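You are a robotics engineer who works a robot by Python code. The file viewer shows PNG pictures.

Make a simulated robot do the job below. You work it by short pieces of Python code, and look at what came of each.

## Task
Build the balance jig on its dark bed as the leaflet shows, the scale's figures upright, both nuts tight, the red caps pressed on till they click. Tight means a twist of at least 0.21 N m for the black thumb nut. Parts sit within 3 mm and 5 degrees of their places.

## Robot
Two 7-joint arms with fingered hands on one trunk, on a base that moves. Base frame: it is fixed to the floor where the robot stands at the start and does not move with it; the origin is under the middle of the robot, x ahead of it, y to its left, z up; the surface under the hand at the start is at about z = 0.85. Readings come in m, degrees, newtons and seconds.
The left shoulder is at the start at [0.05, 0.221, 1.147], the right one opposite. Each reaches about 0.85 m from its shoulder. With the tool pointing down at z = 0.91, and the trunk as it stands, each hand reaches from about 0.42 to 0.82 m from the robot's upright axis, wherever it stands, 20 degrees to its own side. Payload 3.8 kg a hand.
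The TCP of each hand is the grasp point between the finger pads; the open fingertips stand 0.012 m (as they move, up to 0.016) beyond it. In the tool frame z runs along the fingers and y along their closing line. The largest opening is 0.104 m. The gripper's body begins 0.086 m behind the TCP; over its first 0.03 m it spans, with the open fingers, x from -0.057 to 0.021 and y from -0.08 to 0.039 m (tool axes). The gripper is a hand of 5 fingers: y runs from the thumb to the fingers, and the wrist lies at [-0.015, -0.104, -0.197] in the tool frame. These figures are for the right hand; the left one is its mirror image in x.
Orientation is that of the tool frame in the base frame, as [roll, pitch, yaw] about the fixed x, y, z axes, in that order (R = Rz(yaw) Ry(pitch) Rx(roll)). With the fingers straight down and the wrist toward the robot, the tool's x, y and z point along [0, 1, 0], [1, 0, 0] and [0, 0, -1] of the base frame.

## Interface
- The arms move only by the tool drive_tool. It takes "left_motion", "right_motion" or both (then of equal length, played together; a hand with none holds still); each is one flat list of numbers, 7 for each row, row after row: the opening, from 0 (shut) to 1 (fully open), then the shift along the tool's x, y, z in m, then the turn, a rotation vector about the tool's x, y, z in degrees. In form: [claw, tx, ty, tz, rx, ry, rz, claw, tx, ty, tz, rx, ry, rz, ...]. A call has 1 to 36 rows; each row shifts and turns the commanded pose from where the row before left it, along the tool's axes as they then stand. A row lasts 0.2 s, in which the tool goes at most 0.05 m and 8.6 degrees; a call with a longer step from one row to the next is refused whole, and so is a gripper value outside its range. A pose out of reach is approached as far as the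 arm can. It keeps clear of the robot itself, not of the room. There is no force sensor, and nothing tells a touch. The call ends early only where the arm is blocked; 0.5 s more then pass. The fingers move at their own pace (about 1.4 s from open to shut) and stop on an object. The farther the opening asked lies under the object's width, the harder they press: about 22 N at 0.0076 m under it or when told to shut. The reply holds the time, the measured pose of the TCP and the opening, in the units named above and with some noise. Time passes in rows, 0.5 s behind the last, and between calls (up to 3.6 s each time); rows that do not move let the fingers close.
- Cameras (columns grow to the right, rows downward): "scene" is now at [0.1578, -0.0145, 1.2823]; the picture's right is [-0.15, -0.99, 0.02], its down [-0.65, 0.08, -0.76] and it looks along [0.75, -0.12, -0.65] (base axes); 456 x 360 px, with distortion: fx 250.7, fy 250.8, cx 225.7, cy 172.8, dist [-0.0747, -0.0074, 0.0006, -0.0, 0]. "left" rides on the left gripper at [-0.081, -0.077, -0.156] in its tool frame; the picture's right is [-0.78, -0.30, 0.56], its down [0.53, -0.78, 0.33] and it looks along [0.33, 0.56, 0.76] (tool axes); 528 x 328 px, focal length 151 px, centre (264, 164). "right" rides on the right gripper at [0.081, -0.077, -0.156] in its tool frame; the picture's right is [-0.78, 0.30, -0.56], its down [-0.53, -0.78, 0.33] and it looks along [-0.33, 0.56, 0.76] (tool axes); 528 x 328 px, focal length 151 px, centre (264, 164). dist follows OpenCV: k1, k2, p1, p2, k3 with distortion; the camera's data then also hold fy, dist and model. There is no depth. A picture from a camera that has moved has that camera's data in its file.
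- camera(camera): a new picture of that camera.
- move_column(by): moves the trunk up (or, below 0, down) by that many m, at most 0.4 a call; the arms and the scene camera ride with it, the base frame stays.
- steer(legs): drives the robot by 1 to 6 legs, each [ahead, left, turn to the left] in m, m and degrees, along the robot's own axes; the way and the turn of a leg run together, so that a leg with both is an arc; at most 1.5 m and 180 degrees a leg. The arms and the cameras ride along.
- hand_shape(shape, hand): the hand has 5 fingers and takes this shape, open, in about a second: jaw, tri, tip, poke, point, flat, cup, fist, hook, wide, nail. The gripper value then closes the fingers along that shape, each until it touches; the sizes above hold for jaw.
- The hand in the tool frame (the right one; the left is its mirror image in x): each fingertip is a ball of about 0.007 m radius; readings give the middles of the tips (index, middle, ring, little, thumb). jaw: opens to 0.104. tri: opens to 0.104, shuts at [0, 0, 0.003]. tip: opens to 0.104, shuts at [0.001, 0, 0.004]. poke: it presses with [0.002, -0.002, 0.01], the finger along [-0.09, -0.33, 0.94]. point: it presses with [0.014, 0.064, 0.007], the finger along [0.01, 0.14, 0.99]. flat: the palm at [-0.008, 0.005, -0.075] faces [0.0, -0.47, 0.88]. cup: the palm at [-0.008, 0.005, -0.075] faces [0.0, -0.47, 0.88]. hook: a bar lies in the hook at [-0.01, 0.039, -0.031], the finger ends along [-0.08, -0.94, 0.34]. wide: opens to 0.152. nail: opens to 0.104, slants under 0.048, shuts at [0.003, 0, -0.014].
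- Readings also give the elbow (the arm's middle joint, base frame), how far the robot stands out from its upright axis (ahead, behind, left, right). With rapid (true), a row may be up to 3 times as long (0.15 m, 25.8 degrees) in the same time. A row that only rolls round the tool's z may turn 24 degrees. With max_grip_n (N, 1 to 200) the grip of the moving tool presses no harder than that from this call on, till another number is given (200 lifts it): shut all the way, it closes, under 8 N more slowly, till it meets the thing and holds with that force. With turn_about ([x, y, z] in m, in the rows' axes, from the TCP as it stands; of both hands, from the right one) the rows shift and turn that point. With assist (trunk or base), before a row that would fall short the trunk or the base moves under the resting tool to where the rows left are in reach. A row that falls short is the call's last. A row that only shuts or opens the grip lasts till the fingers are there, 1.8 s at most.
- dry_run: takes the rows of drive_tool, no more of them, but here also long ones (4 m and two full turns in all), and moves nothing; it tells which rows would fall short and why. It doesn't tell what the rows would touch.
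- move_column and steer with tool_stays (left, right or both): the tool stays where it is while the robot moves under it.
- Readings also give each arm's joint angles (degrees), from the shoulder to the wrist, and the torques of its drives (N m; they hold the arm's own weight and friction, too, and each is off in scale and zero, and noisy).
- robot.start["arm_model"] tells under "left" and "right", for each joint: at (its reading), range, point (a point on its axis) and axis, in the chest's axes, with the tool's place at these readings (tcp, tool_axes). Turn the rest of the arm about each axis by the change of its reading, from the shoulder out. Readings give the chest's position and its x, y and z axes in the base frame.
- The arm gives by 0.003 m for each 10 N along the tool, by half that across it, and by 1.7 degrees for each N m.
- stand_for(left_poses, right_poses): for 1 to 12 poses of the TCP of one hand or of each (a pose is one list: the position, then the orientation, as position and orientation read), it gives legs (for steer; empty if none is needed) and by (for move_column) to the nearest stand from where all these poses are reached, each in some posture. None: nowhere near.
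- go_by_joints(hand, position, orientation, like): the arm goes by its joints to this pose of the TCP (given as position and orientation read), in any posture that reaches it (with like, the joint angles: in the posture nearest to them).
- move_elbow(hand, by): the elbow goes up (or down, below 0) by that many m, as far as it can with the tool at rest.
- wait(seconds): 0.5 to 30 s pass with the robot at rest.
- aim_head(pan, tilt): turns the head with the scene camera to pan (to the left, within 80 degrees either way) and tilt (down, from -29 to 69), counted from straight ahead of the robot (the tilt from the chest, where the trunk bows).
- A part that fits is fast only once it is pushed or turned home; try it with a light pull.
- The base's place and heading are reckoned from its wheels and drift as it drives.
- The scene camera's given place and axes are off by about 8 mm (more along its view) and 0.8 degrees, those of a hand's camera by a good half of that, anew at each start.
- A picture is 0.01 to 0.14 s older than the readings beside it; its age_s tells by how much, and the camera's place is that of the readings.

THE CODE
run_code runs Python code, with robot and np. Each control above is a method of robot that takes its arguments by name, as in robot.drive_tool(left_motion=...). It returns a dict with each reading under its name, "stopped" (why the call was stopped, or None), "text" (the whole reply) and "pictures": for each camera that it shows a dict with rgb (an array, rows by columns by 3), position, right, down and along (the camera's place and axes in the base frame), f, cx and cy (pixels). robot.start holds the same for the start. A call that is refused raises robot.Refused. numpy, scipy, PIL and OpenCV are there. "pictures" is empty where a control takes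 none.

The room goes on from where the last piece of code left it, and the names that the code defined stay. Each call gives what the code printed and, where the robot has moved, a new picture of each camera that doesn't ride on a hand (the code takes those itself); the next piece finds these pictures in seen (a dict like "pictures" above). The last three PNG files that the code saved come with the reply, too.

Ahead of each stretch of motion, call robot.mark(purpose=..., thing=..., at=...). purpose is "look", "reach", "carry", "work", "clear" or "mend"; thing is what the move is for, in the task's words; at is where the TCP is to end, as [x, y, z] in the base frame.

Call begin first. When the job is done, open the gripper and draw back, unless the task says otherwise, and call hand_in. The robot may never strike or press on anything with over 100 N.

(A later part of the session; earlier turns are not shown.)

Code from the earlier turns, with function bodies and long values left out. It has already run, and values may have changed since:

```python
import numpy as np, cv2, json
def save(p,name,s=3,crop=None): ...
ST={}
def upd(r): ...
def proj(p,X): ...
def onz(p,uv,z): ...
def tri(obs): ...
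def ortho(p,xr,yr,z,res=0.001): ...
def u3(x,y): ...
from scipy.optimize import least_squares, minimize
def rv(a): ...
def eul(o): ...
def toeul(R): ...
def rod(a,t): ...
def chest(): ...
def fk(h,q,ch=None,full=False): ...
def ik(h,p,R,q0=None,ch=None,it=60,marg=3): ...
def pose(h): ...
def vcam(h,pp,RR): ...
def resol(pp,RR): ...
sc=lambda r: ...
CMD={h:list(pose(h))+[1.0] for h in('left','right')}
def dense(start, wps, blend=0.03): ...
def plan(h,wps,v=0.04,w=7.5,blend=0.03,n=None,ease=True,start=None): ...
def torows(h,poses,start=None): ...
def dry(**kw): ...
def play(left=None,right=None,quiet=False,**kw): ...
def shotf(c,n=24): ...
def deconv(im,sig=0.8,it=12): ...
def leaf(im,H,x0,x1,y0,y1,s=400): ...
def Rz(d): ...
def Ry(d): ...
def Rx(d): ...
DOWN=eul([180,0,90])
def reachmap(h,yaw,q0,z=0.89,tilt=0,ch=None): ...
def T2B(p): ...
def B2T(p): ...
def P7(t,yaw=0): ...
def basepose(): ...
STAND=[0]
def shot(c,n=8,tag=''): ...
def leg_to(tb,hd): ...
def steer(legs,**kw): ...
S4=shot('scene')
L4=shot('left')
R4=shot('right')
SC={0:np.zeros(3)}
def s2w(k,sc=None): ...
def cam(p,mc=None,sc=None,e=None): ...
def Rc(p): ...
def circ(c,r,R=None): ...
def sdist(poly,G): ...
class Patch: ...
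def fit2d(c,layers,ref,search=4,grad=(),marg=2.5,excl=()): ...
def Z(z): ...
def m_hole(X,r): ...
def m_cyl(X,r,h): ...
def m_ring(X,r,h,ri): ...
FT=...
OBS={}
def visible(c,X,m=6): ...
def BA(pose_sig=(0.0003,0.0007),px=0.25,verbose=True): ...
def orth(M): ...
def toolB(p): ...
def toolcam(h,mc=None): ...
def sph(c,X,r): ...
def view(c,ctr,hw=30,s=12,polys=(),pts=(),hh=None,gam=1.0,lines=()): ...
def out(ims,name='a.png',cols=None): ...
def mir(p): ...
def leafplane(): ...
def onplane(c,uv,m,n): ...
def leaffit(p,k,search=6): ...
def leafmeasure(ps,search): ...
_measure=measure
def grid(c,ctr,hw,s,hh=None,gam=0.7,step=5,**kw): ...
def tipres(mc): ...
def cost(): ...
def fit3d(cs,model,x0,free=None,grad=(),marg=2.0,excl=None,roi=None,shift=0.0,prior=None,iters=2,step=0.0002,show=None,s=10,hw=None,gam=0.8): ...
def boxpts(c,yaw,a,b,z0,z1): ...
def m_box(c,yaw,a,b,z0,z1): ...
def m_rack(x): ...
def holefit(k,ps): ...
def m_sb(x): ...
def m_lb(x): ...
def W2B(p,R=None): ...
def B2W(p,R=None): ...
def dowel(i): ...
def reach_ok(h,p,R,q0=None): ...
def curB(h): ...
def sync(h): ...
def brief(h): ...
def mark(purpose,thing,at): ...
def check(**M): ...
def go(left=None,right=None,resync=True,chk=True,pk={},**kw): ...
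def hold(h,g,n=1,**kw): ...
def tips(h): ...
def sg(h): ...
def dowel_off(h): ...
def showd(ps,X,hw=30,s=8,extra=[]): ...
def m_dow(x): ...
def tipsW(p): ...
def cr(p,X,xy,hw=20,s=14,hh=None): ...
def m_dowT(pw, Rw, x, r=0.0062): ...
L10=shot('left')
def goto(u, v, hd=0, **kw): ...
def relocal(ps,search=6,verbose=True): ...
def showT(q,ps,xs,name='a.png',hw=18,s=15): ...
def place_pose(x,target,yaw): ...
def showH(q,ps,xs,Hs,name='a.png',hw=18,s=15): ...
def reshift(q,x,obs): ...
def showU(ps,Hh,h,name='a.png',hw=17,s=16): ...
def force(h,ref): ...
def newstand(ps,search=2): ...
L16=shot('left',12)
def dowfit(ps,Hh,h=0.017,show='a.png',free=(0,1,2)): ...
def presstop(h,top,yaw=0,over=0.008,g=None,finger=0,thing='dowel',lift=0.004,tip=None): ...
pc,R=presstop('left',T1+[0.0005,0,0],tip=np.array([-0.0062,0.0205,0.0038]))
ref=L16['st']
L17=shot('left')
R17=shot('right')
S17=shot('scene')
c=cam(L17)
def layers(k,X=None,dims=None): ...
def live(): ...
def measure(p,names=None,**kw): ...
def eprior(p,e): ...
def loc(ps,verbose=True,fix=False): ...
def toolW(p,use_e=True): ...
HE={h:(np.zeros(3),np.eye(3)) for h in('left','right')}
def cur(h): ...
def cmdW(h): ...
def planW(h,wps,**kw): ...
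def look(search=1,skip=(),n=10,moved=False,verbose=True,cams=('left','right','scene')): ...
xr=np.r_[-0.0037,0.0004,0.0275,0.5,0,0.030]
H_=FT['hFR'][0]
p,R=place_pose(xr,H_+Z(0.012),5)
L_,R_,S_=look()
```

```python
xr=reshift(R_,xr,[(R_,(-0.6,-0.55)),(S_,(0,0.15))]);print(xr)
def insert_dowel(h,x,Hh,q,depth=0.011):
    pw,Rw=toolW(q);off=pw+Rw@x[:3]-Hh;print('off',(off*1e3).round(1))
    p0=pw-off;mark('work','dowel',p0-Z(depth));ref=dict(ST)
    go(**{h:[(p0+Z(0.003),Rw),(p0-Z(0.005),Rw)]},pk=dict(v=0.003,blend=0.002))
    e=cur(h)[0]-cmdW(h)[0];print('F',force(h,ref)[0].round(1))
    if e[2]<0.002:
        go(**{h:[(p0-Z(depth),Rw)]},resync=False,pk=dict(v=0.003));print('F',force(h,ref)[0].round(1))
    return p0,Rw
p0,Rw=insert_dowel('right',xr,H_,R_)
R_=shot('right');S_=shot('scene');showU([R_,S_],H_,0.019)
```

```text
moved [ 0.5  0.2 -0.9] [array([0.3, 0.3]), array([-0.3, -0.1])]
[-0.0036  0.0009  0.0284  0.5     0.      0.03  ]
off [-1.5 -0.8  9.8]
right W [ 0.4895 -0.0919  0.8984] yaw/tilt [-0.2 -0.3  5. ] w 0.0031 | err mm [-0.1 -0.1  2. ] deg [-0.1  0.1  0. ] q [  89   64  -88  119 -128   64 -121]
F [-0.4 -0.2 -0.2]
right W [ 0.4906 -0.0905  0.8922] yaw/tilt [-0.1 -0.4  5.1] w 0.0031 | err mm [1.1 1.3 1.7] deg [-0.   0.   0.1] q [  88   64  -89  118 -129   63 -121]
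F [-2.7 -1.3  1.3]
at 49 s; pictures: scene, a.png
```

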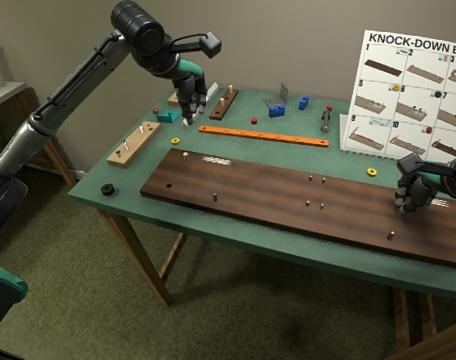

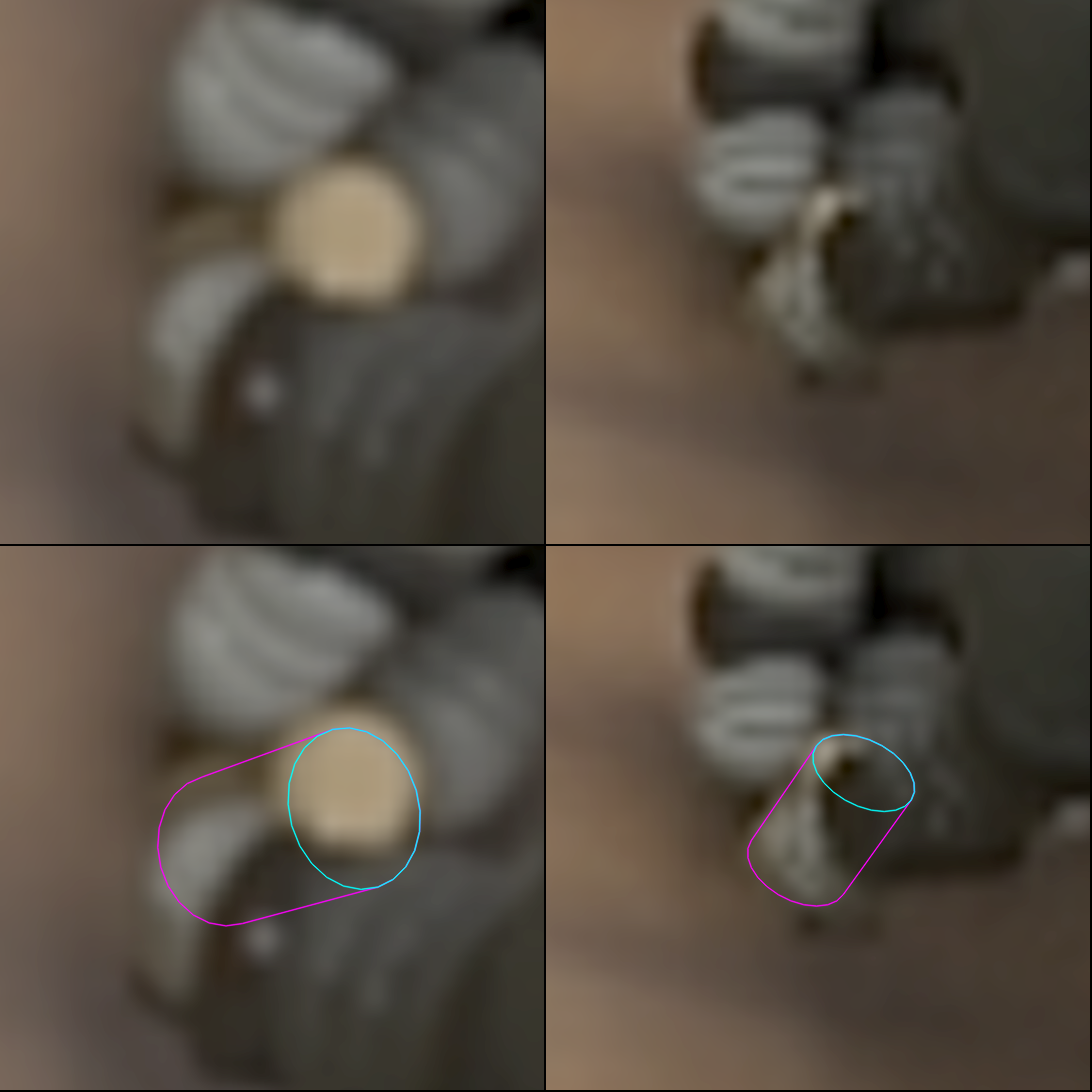

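```python
pm,_=cur('right');p,R=cmdW('right');ref=dict(ST)
go(right=[(np.r_[(pm[:2]+p[:2])/2,p[2]-0.008],R)],resync=False,pk=dict(v=0.003));print(force('right',ref)[0])
pm,_=cur('right')
mark('clear','dowel',(0.53,0.0,1.0))
play(right=planW('right',[(pm,R,0.2)],n=2)+[]) 
go(right=[(pm+Z(0.04),R,0.28),((0.53,-0.03,0.99),Rz(15)@DOWN,0.28)],pk=dict(blend=0.02))
FT['hFR'][1]='gone'
L_,R_,S_=look()
T2=dowfit([R_,S_],H_)
```

```text
right W [ 0.4911 -0.0901  0.8844] yaw/tilt [-0.1 -0.4  5. ] w 0.0031 | err mm [1.  1.1 2. ] deg [-0.  0.  0.] q [  88   63  -89  118 -130   63 -120]
[ 1.1541  0.4526 -2.7343]
right W [ 0.4913 -0.089   0.8858] yaw/tilt [-0.1 -0.4  4.9] w 0.009 | err mm [0.2 1.1 1.4] deg [ 0.   0.1 -0. ] q [  88   63  -89  118 -130   63 -120]
right W [ 0.5298 -0.0306  0.99  ] yaw/tilt [-0.3 -0.1 15.1] w 0.0265 | err mm [-0.2 -0.6  0. ] deg [-0.3 -0.1  0.1] q [  98   51  -83  107 -113   69 -135]
stand 6 [-1.  -5.8] -0.75 base W [-0.0306  0.1055  0.    ]
  left n 4 med 0.13 bad {} tcp off [ 0.5 -0.1  0.4] [-0.01 -0.12 -0.03]
  right n 4 med 0.06 bad {} tcp off [-0.4  0.2  0.2] [0.   0.06 0.11]
  scene n 9 med 0.12 bad {}  [-0.03 -0.03  0.04]
top-hole mm [ 0.02 -0.16 17.42] [0.28 0.32 0.54]
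at 53 s; pictures: scene, a.png
```

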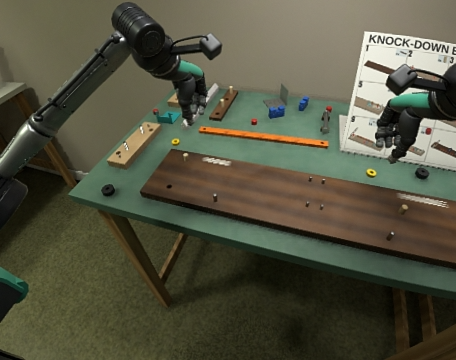

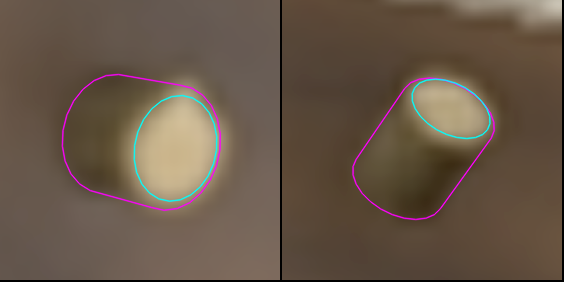

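```python
FT['dFR']=[FT['hFR'][0]+Z(0.017),'dow',(0.0063,0.017)]
mark('reach','dowel',dowel(4))
goto(0.165,0.255)
L_,R_,S_=look(moved=True)
Rl=Rz(-3)@DOWN;pg=dowel(4)-Rl@np.array([0.002,0.0012,-0.002])
go(left=[(pg+[-0.02,0,0.07],Rl,0.26),(pg+Z(0.028),Rl,0.26)],pk=dict(blend=0.04))
```

```text
base T [0.1564 0.2582 0.    ] hd -19.6 stopped None dt 2.6
stand 7 [ 1.  -4.9] -0.58 base W [0.1585 0.2573 0.    ]
  left n 5 med 0.14 bad {} tcp off [ 0.8 -0.1  0.3] [-0.09 -0.13 -0.07]
  right n 4 med 0.09 bad {} tcp off [-0.5 -0.7 -0.5] [-0.18  0.17  0.07]
  scene n 12 med 0.1 bad {}  [-0.01  0.    0.  ]
left W [0.9145 0.3999 0.9132] yaw/tilt [-0.1 -0.2 -2.9] w 0.0271 | err mm [0.  0.5 1.2] deg [-0.1 -0.2  0.1] q [ 80  11 -47  43  37 -65  19]
at 58 s; pictures: scene
```

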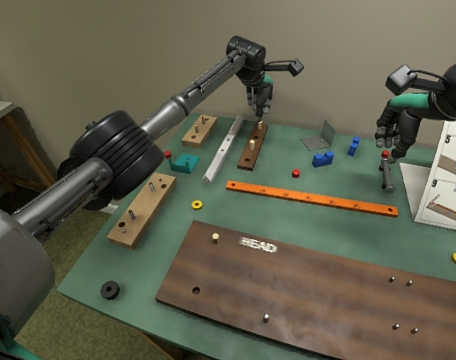

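```python
L_,R_,S_=look()
x,sd=fit3d([cam(p) for p in(L_,R_,L10,L4,S4)],m_dow,np.r_[dowel(4),0.0064,0.8615],free=[0,1,2],shift=0.12,show='a.png',s=14,grad=(0,),marg=1.5)
print(x,sd*1e3,fit3d.D,dowel(4));D4=x[:3];save(R_,'b.png',2.5)
```

```text
stand 8 [ 0.9 -5.1] -0.57 base W [0.1582 0.2569 0.    ]
  left n 2 med 0.18 bad {} tcp off [-0.4 -0.3 -0.3] [-0.08  0.1   0.23]
  right n 5 med 0.11 bad {} tcp off [ 0.3 -0.  -0.4] [-0.12 -0.02  0.04]
  scene n 12 med 0.11 bad {}  [-0.01 -0.01 -0.01]
[0.9151 0.4019 0.8863 0.0064 0.8615] [0.1992 0.1419 0.2313] [[-0.2158  0.0115]
 [ 0.0615  0.066 ]
 [ 0.0966  0.121 ]
 [ 0.1444 -0.1114]
 [ 0.0557  0.0587]] [0.9158 0.4014 0.886 ]
at 58 s; pictures: a.png, b.png
```

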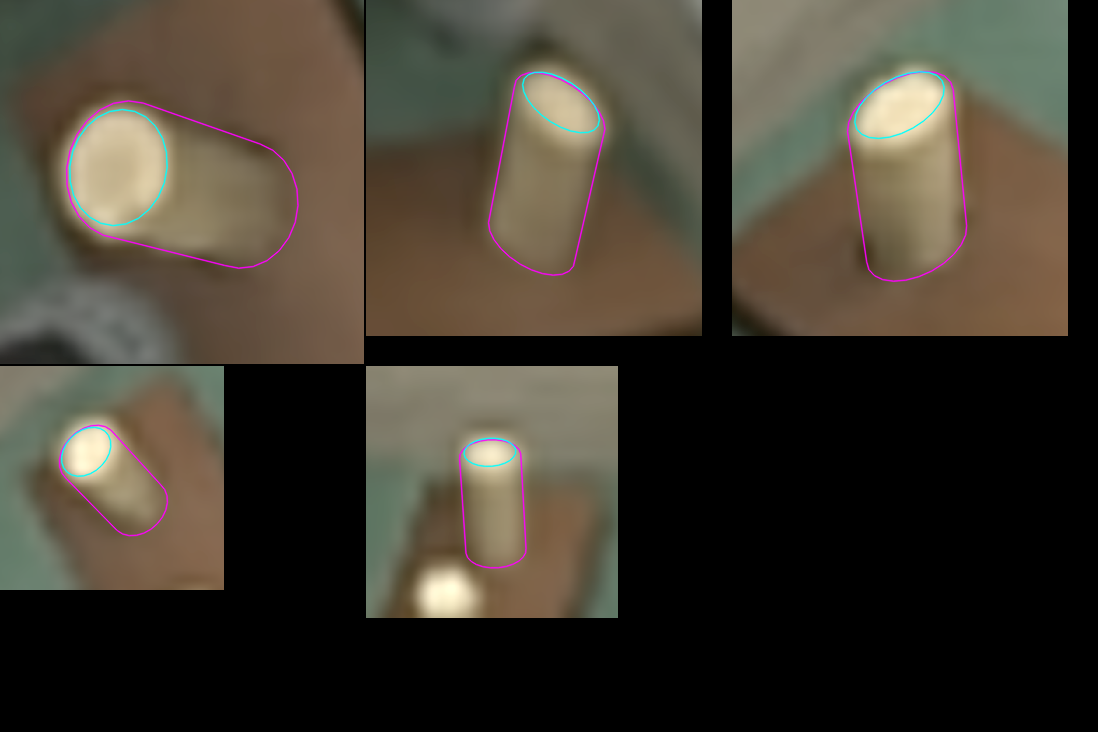

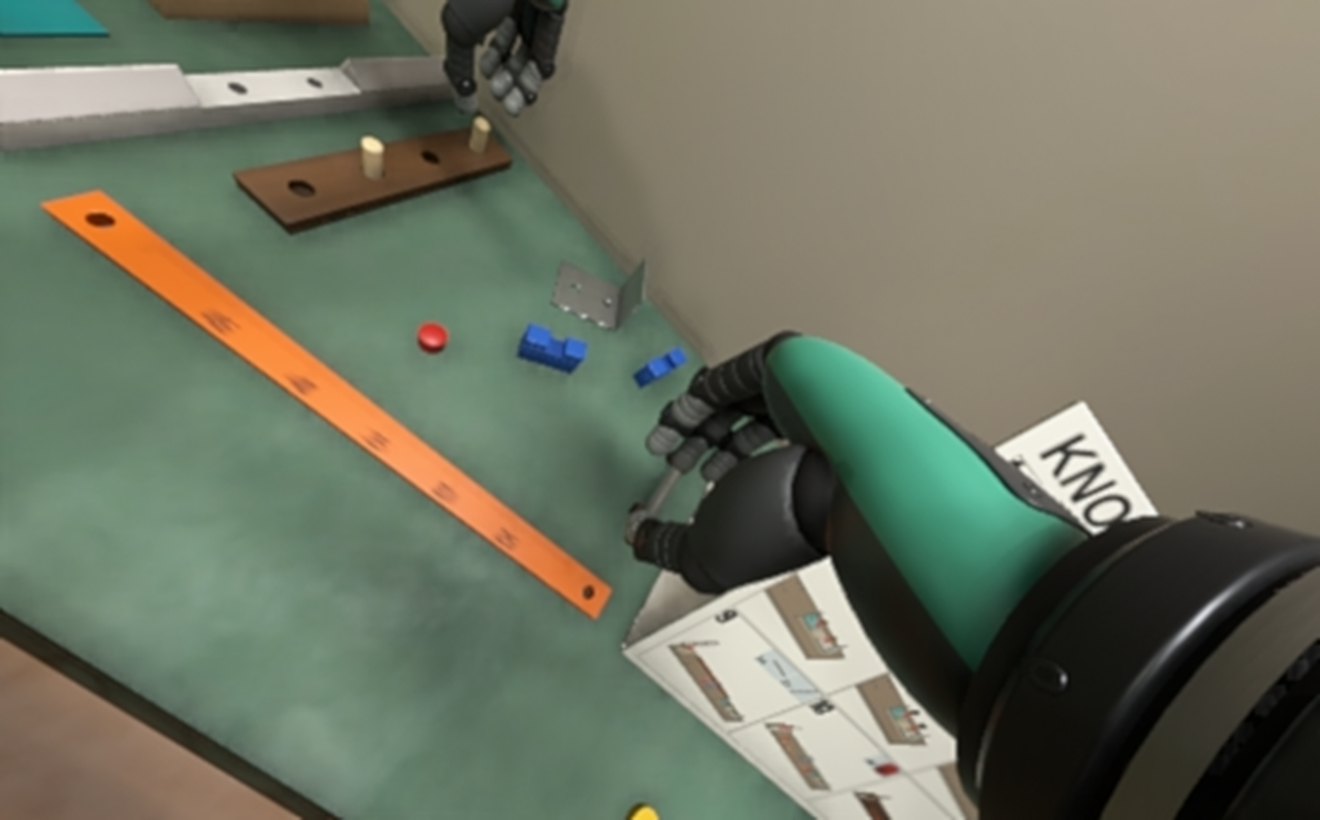

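```python
pg=D4-Rl@np.array([0.0018,0.0013,-0.002])
go(left=[(pg-Z(0.0005),Rl,0.26)],pk=dict(v=0.012))
hold('left',0.04,2,max_grip_n=12);print(tips('left'))
p,R=cmdW('left');mark('carry','dowel',(0.72,0.63,1.0))
ps=planW('left',[(p+Z(0.016),R,0.04)],v=0.007,ease=False);ps+=planW('left',[(p+Z(0.04),R)],start=ps[-1],v=0.02)
play(left=ps);print(tips('left'))
L_,R_,S_=look()
xl=np.r_[0.003,0.001,0.028,0,0,0.030]
showH(L_,[L_,R_,S_],[None,xl],[],s=16,hw=17)
```

```text
left W [0.915  0.3991 0.8837] yaw/tilt [ 0.3  0.2 -3.1] w 0.0271 | err mm [ 1.3 -1.1 -0.1] deg [ 0.3  0.2 -0.1] q [ 78  10 -48  39  37 -61  18]
left W [0.915  0.3994 0.8837] yaw/tilt [ 0.3  0.2 -3.1] w 0.0051 | err mm [ 1.3 -0.7 -0.1] deg [ 0.3  0.2 -0.1] q [ 78  10 -48  40  37 -61  18]
[[-0.0057  0.0081  0.0045]
 [ 0.0125  0.0094  0.0043]
 [ 0.0267  0.0052 -0.0003]
 [ 0.0427  0.0072 -0.012 ]
 [-0.0013 -0.0075  0.0019]]
left W [0.9133 0.3996 0.9235] yaw/tilt [ 0.3  0.2 -3.1] w 0.0057 | err mm [-0.4 -0.6 -0.3] deg [ 0.3  0.2 -0.1] q [ 81  10 -46  42  37 -66  18]
[[-0.0057  0.0086  0.0034]
 [ 0.0112  0.0098  0.0044]
 [ 0.0267  0.0052 -0.0003]
 [ 0.0427  0.0072 -0.012 ]
 [-0.0006 -0.0102  0.0036]]
stand 9 [ 1.2 -5. ] -0.57 base W [0.1584 0.2569 0.    ]
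  left n 2 med 0.25 bad {} tcp off [ 0.6 -0.1 -0.1] [-0.13 -0.05  0.22]
  right n 5 med 0.06 bad {} tcp off [ 0.1 -0.  -0.4] [-0.09  0.03  0.02]
  scene n 11 med 0.1 bad {}  [-0.    0.   -0.01]
at 63 s; pictures: scene, a.png
```

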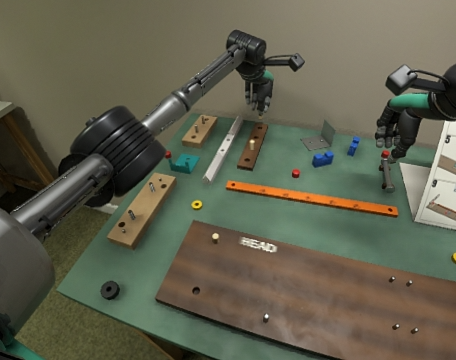

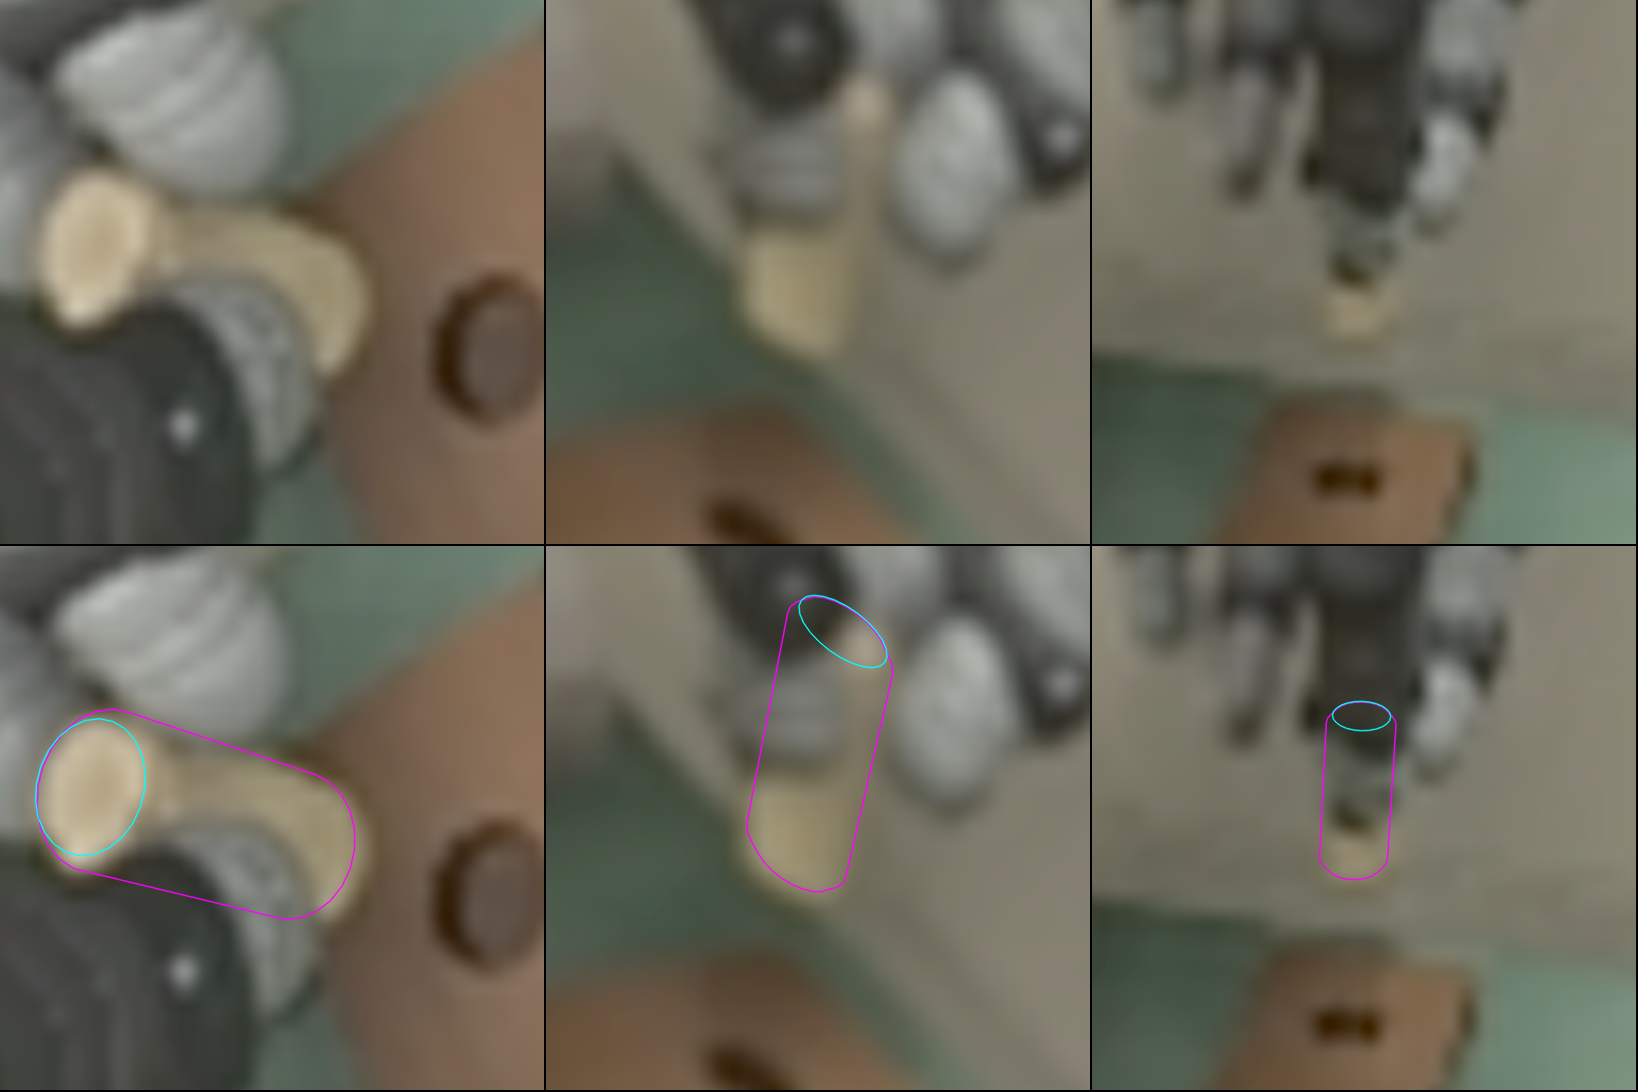

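```python
xl=reshift(L_,xl,[(L_,(0.7,0.3)),(R_,(-0.3,0.7)),(S_,(0.1,0.45))]);print(xl)
Rr=Rz(15)@DOWN;pg=dowel(2)-Rr@np.array([-0.0018,0.0013,-0.002])
mark('reach','dowel',pg)
go(left=[((0.84,0.52,0.99),),((0.72,0.62,0.99),DOWN)],right=[(pg+[-0.02,-0.07,0.08],Rr,0.26),(pg+Z(0.055),Rr,0.26),(pg+Z(0.028),Rr,0.26)],pk=dict(blend=0.05))
L_,R_,S_=look()
x,sd=fit3d([cam(p) for p in(R_,L_,L4,R4,S4)],m_dow,np.r_[dowel(2),0.0064,0.8615],free=[0,1,2],shift=0.12,show='a.png',s=14,grad=(0,),marg=1.5)
print(x,sd*1e3,fit3d.D,dowel(2));D2=x[:3]
```

```text
moved [-0.6 -0.3 -1.2] [array([0.1, 0.1]), array([ 0.1, -0. ]), array([-0.1,  0. ])]
[0.0026 0.0005 0.0292 0.     0.     0.03  ]
left W [0.7205 0.6205 0.9892] yaw/tilt [-0.1 -0.1  0.1] w 0.0067 | err mm [ 0.5  0.5 -0.8] deg [-0.1 -0.1  0.1] q [ 52  65 -27 102  62 -78  23]
right W [0.8143 0.4029 0.9106] yaw/tilt [-0.1 -0.1 15. ] w 0.0258 | err mm [-0.1  0.6 -1.4] deg [-0.1 -0.1 -0. ] q [  94  -11  -89   41 -120   60 -135]
stand 10 [ 1.5 -5.6] -0.58 base W [0.1588 0.2563 0.    ]
  left n 5 med 0.18 bad {'lb2': 1.6} tcp off [ 0.2 -0.7 -0.7] [-0.07  0.08 -0.07]
  right n 7 med 0.42 bad {'red1': 0.9, 'sb1': 1.2} tcp off [ 0.3 -0.2  0.8] [-0.01 -0.01  0.08]
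  scene n 12 med 0.11 bad {}  [0.01 0.01 0.04]
[0.8158 0.401  0.8858 0.0064 0.8615] [0.2067 0.1324 0.2735] [[-0.024  -0.0982]
 [ 0.0266 -0.016 ]
 [ 0.1728 -0.0961]
 [-0.0614 -0.0292]
 [-0.019   0.0448]] [0.8161 0.4009 0.886 ]
at 65 s; pictures: scene, a.png
```

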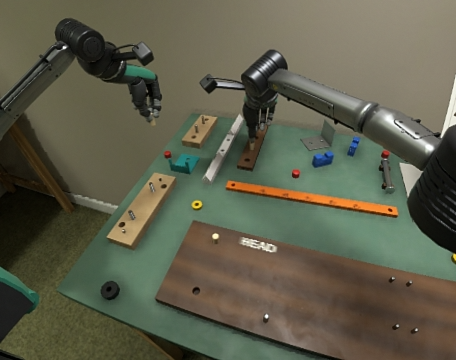

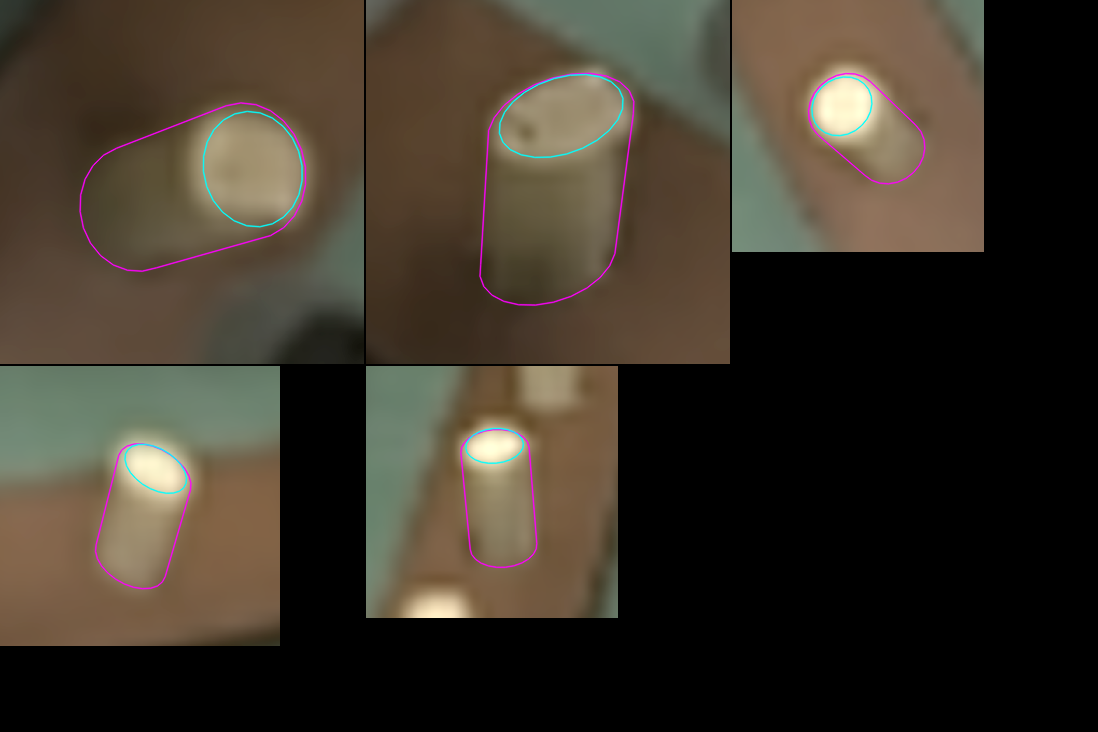

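```python
pg=D2-Rr@np.array([-0.0018,0.0013,-0.002])
go(right=[(pg-Z(0.0012),Rr,0.26)],pk=dict(v=0.012))
hold('right',0.04,2,max_grip_n=12)
p,R=cmdW('right');mark('carry','dowel',(0.46,-0.215,0.91))
ps=planW('right',[(p+Z(0.016),R,0.04)],v=0.007,ease=False);ps+=planW('right',[(p+Z(0.05),R),(p+[-0.05,-0.09,0.09],Rz(5)@DOWN)],start=ps[-1],v=0.03)
play(right=ps);print(tips('right'))
R_=shot('right');out([view(R_,(260,196),20,12,gam=0.7)],'b.png')
assert tips('right')[4,1]<-0.005
goto(-0.04,0.09)
upd(robot.aim_head(pan=-3,tilt=38))
L_,R_,S_=look(moved=True)
xr=np.r_[-0.003,0.001,0.029,0,0,0.030]
pl,Rl=place_pose(xl,FT['hNL'][0]+Z(0.012),0);pr,Rr=place_pose(xr,FT['hNR'][0]+Z(0.012),0)
go(left=[(pl+Z(0.045),Rl),(pl,Rl)],right=[(pr+Z(0.045),Rr),(pr,Rr)],pk=dict(blend=0.04))
```

```text
right W [0.8148 0.404  0.8828] yaw/tilt [-0.1 -0.  15.1] w 0.0258 | err mm [0.7 1.6 0.2] deg [-0.1 -0.   0.1] q [  91  -12  -90   40 -121   57 -134]
right W [0.8148 0.4039 0.883 ] yaw/tilt [-0.1 -0.  15.1] w 0.0047 | err mm [0.7 1.5 0.4] deg [-0.1 -0.   0.1] q [  91  -12  -90   40 -121   57 -134]
right W [0.7648 0.3116 0.9738] yaw/tilt [-0.  -0.   5.1] w 0.0046 | err mm [ 0.7 -0.9  1.2] deg [-0.  -0.   0.1] q [ 100   13  -88   80 -122   76 -114]
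[[ 0.006   0.0066  0.0029]
 [-0.0109  0.0103  0.004 ]
 [-0.027   0.0042 -0.0007]
 [-0.0438  0.0066 -0.0118]
 [-0.0008 -0.0104  0.0026]]
base T [-0.0348  0.0925  0.    ] hd -19.5 stopped None dt 2.3
stand 11 [ 1.2 -7.2] -0.47 base W [-0.0338  0.0903  0.    ]
  left n 6 med 0.09 bad {} tcp off [-0.2 -0.  -0.2] [ 0.03  0.06 -0.03]
  right n 8 med 0.15 bad {} tcp off [-0.3 -0.2 -0.2] [-0.02  0.12 -0.06]
  scene n 13 med 0.12 bad {}  [-0.03 -0.    0.01]
left W [0.424  0.39   0.9149] yaw/tilt [-0.  -0.  -0.2] w 0.005 | err mm [-0.1 -0.6  0.7] deg [-0.  -0.  -0.2] q [ 29  85 -26 129  57 -62  48]
right W [ 0.458  -0.2114  0.9139] yaw/tilt [ 0.   0.2 -0.1] w 0.0047 | err mm [-0.8  0.7 -0.2] deg [ 0.   0.2 -0.1] q [  90   82  -87  122 -121   59 -131]
at 77 s; pictures: scene, b.png
```

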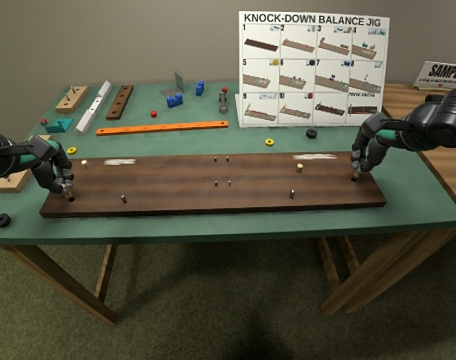

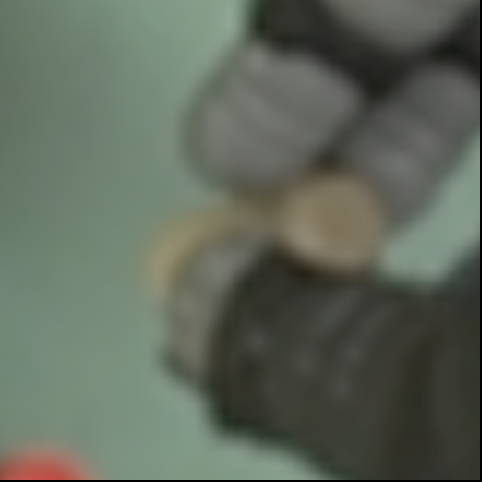

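```python
L_,R_,S_=look(skip=('hNL','hNR'))
showH(L_,[L_,S_],[None,xl],[FT['hNL'][0]],'a.png',s=14,hw=22);showH(R_,[R_,S_],[None,xr],[FT['hNR'][0]],'b.png',s=14,hw=22)
```

```text
stand 12 [ 0.8 -7.3] -0.46 base W [-0.0342  0.0901  0.    ]
  left n 5 med 0.07 bad {} tcp off [-0.2 -0.   0.2] [ 0.05 -0.02 -0.09]
  right n 3 med 0.14 bad {} tcp off [0.  0.3 0.3] [ 0.02 -0.1   0.03]
  scene n 9 med 0.1 bad {}  [-0.03 -0.01  0.02]
at 77 s; pictures: a.png, b.png
```

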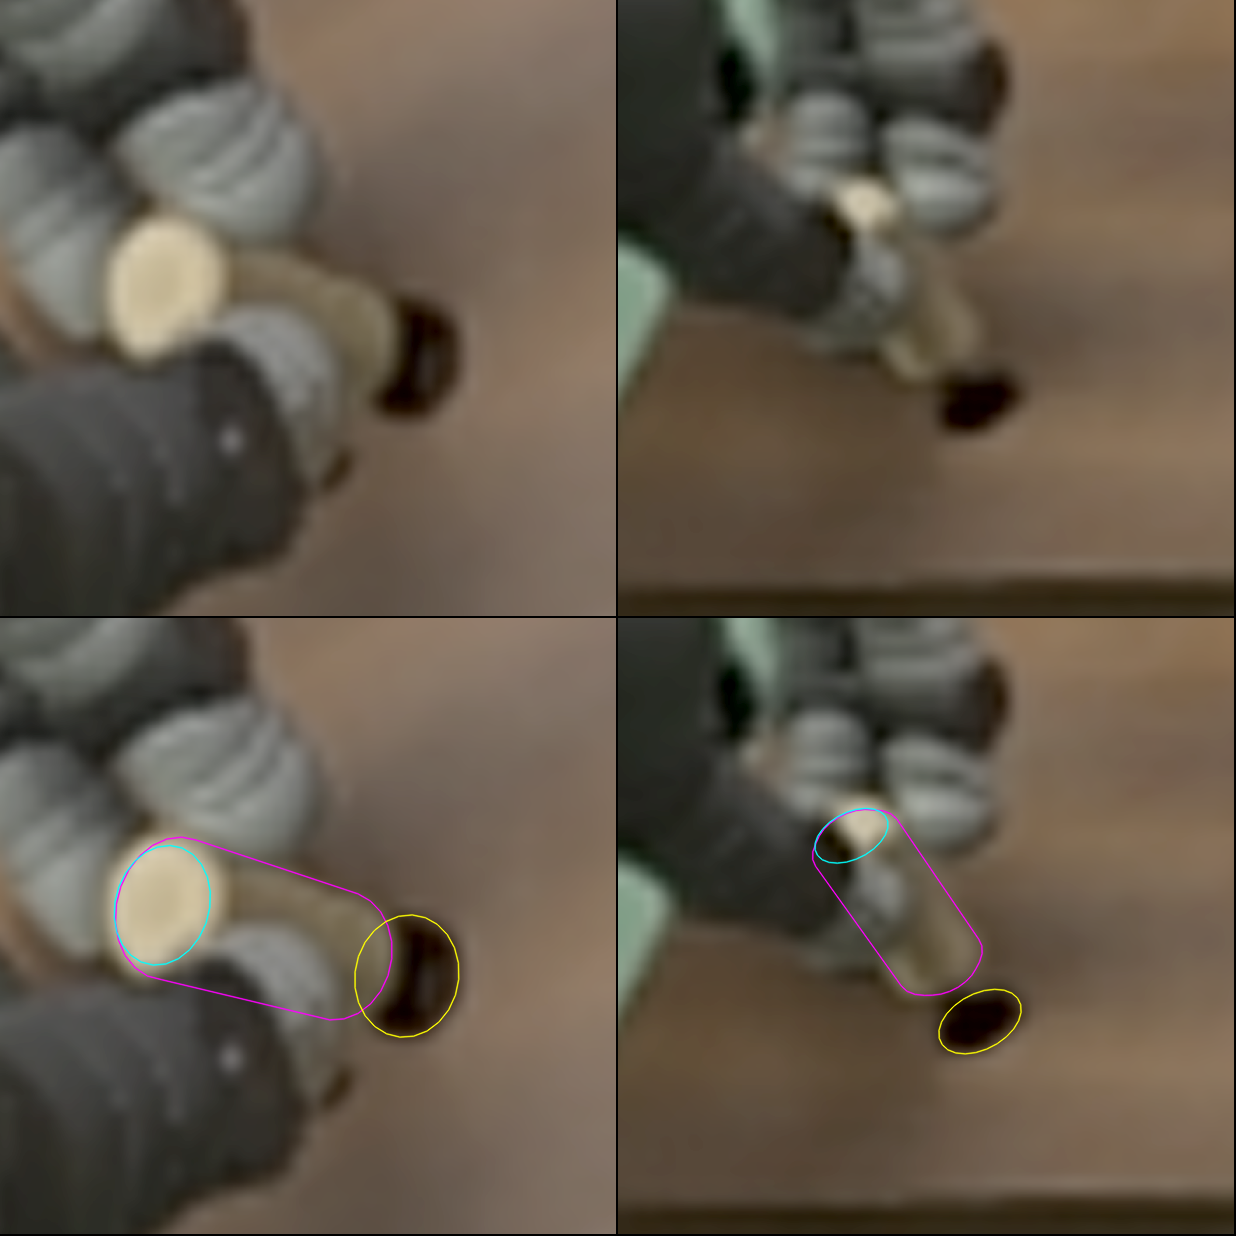

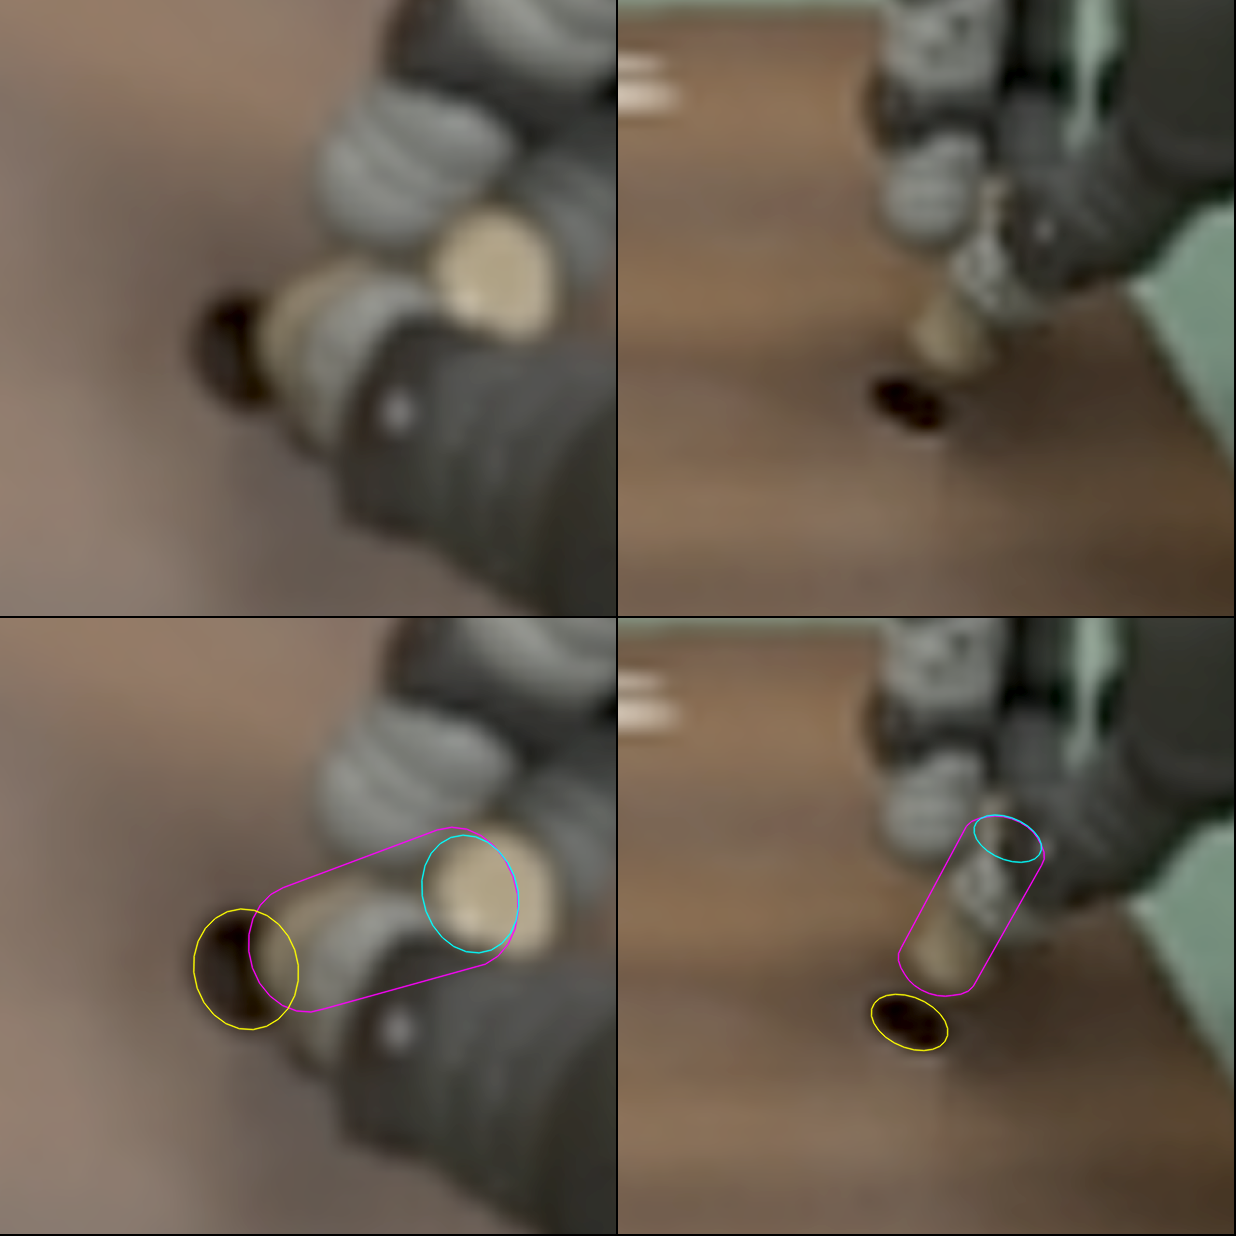

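```python
x0=xr.copy();pw,Rw=toolW(R_);top0=pw+Rw@(x0[:3]-[0,0,0.0305])
xr=reshift(R_,xr,[(R_,(0.6,0.9)),(S_,(0.75,-0.05))])
c=cam(R_);b=pw+Rw@xr[:3];t=onz(c,proj(c,top0)[0]+[2.0,0.2],b[2]+0.0305)[0];a=Rw.T@(b-t);a/=np.linalg.norm(a)
xr[4]=np.degrees(np.arcsin(a[0]));xr[3]=-np.degrees(np.arcsin(a[1]));print(xr)
pl,Rl=place_pose(xl,FT['hNL'][0],0);pr,Rr=place_pose(xr,FT['hNR'][0],0)
mark('work','dowel',pl-Z(0.013));ref=dict(ST)
go(left=[(pl+Z(0.003),Rl),(pl-Z(0.006),Rl)],right=[(pr+Z(0.003),Rr),(pr-Z(0.006),Rr)],pk=dict(v=0.003,blend=0.002))
print(force('left',ref)[0].round(1),force('right',ref)[0].round(1))
L_=shot('left');R_=shot('right');S_=shot('scene');showU([L_,S_],FT['hNL'][0],0.024,'a.png',s=12);showU([R_,S_],FT['hNR'][0],0.024,'b.png',s=12)
```

```text
moved [-1.3 -0.6  1.6] [array([0., 0.]), array([-0., -0.])]
[-0.0036 -0.0003  0.0274  3.1541  2.2909  0.03  ]
left W [0.4242 0.3922 0.8957] yaw/tilt [ 0.  -0.2  0.2] w 0.005 | err mm [ 0.2  1.6 -0.5] deg [ 0.  -0.2  0.2] q [ 27  84 -27 129  53 -61  49]
right W [ 0.4597 -0.2116  0.8934] yaw/tilt [-2.1 -3.2 -0. ] w 0.0024 | err mm [ 1.1 -1.1 -0.9] deg [ 0.2 -0.  -0.1] q [  87   82  -89  124 -130   57 -125]
[-3.8  1.5  1.8] [ 0.3 -0.6 -0.8]
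at 79 s; pictures: scene, a.png, b.png
```

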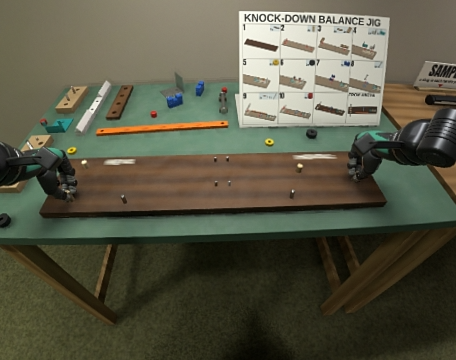

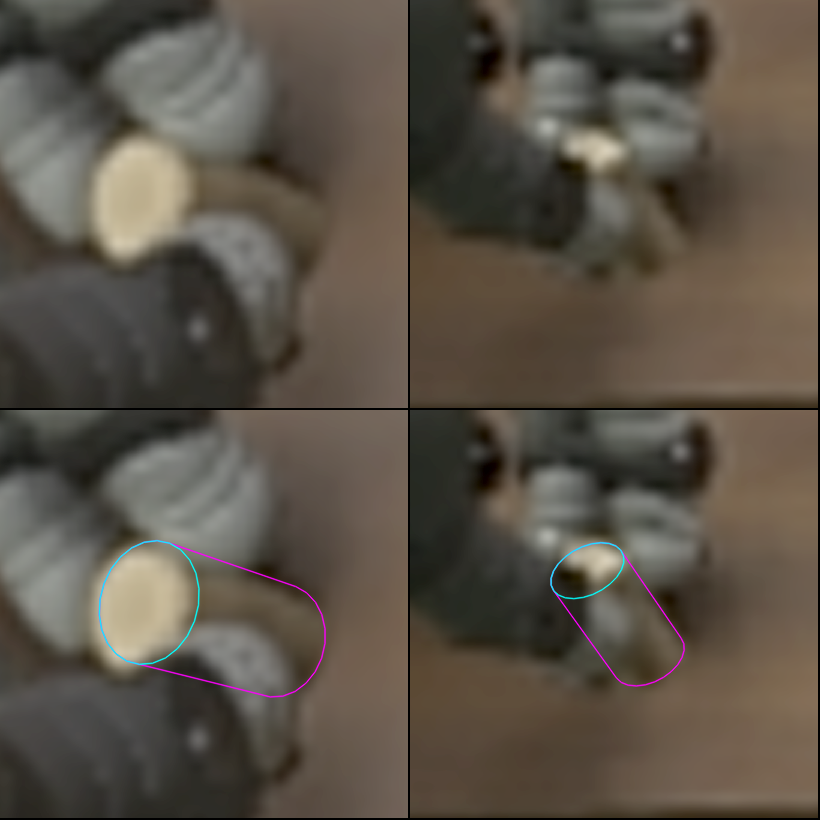

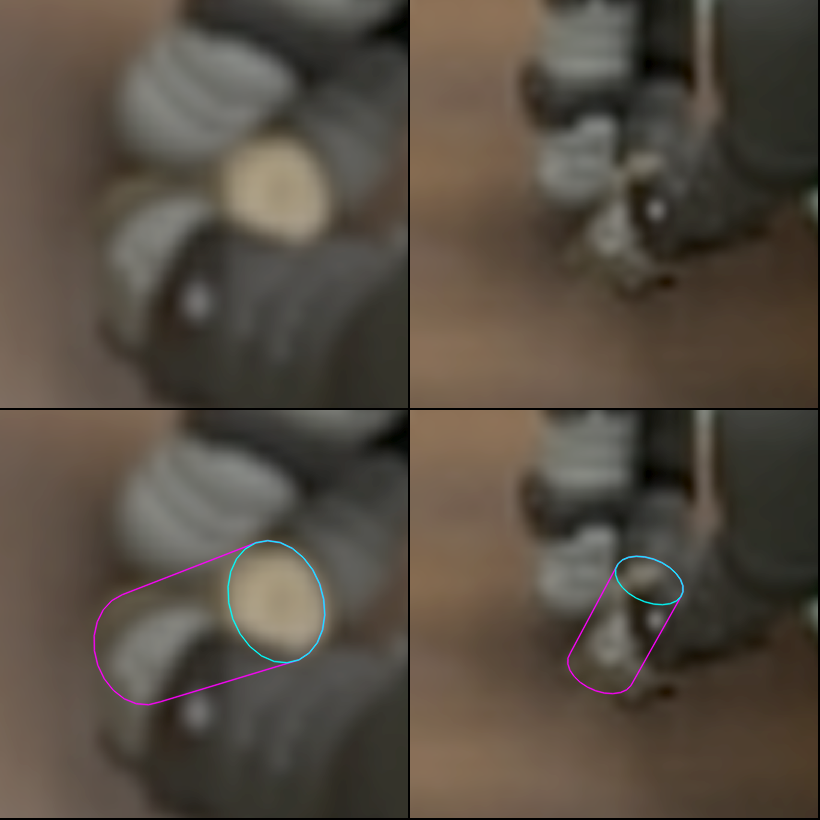

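```python
go(left=[(pl-Z(0.0155),Rl)],right=[(pr-Z(0.0155),Rr)],resync=False,pk=dict(v=0.004))
mark('clear','dowel',pl+Z(0.08))
play(left=[(CMD['left'][0],CMD['left'][1],0.24)],right=[(CMD['right'][0],CMD['right'][1],0.24)],quiet=True)
go(left=[(pl+Z(0.03),Rl,0.28),((0.47,0.42,0.99),Rz(-15)@DOWN,0.5)],right=[(pr+Z(0.03),Rr,0.28),((0.50,-0.10,1.0),Rz(15)@DOWN,0.5)],pk=dict(blend=0.02))
FT['hNL'][1]='gone';FT['hNR'][1]='gone'
L_,R_,S_=look()
T3=dowfit([L_,S_],FT['hNL'][0],show='a.png');T4=dowfit([R_,S_],FT['hNR'][0],show='b.png')
```

```text
left W [0.423  0.3914 0.8858] yaw/tilt [ 0.  -0.2  0.2] w 0.005 | err mm [-1.   0.9 -0.9] deg [ 0.  -0.2  0.2] q [ 27  83 -28 128  52 -60  49]
right W [ 0.4605 -0.2099  0.8856] yaw/tilt [-2.2 -3.3 -0. ] w 0.0035 | err mm [1.9 0.5 0.8] deg [ 0.1 -0.1 -0.1] q [  86   82  -90  124 -132   56 -124]
left W [0.4704 0.4195 0.9914] yaw/tilt [ -0.1   0.2 -15.1] w 0.051 | err mm [ 0.4 -0.5  1.4] deg [-0.   0.2 -0.1] q [ 43  74 -22 113  75 -73  14]
right W [ 0.499  -0.1002  0.9991] yaw/tilt [-0.3 -0.  15.1] w 0.0503 | err mm [-1.  -0.2 -0.9] deg [-0.3 -0.1  0.1] q [  99   63  -82  114 -109   68 -140]
stand 13 [ 1.2 -7.4] -0.47 base W [-0.0338  0.0901  0.    ]
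  left n 6 med 0.14 bad {'lb1': 1.0} tcp off [ 0.4 -0.5 -0.4] [-0.01  0.06 -0.08]
  right n 4 med 0.13 bad {} tcp off [-0.6  0.5 -0.2] [0.07 0.08 0.07]
  scene n 12 med 0.13 bad {}  [-0.03  0.    0.02]
top-hole mm [-0.4  -0.36 17.66] [0.22 0.23 0.51]
top-hole mm [ 0.05  0.54 17.21] [0.29 0.48 0.64]
at 84 s; pictures: scene, a.png, b.png
```

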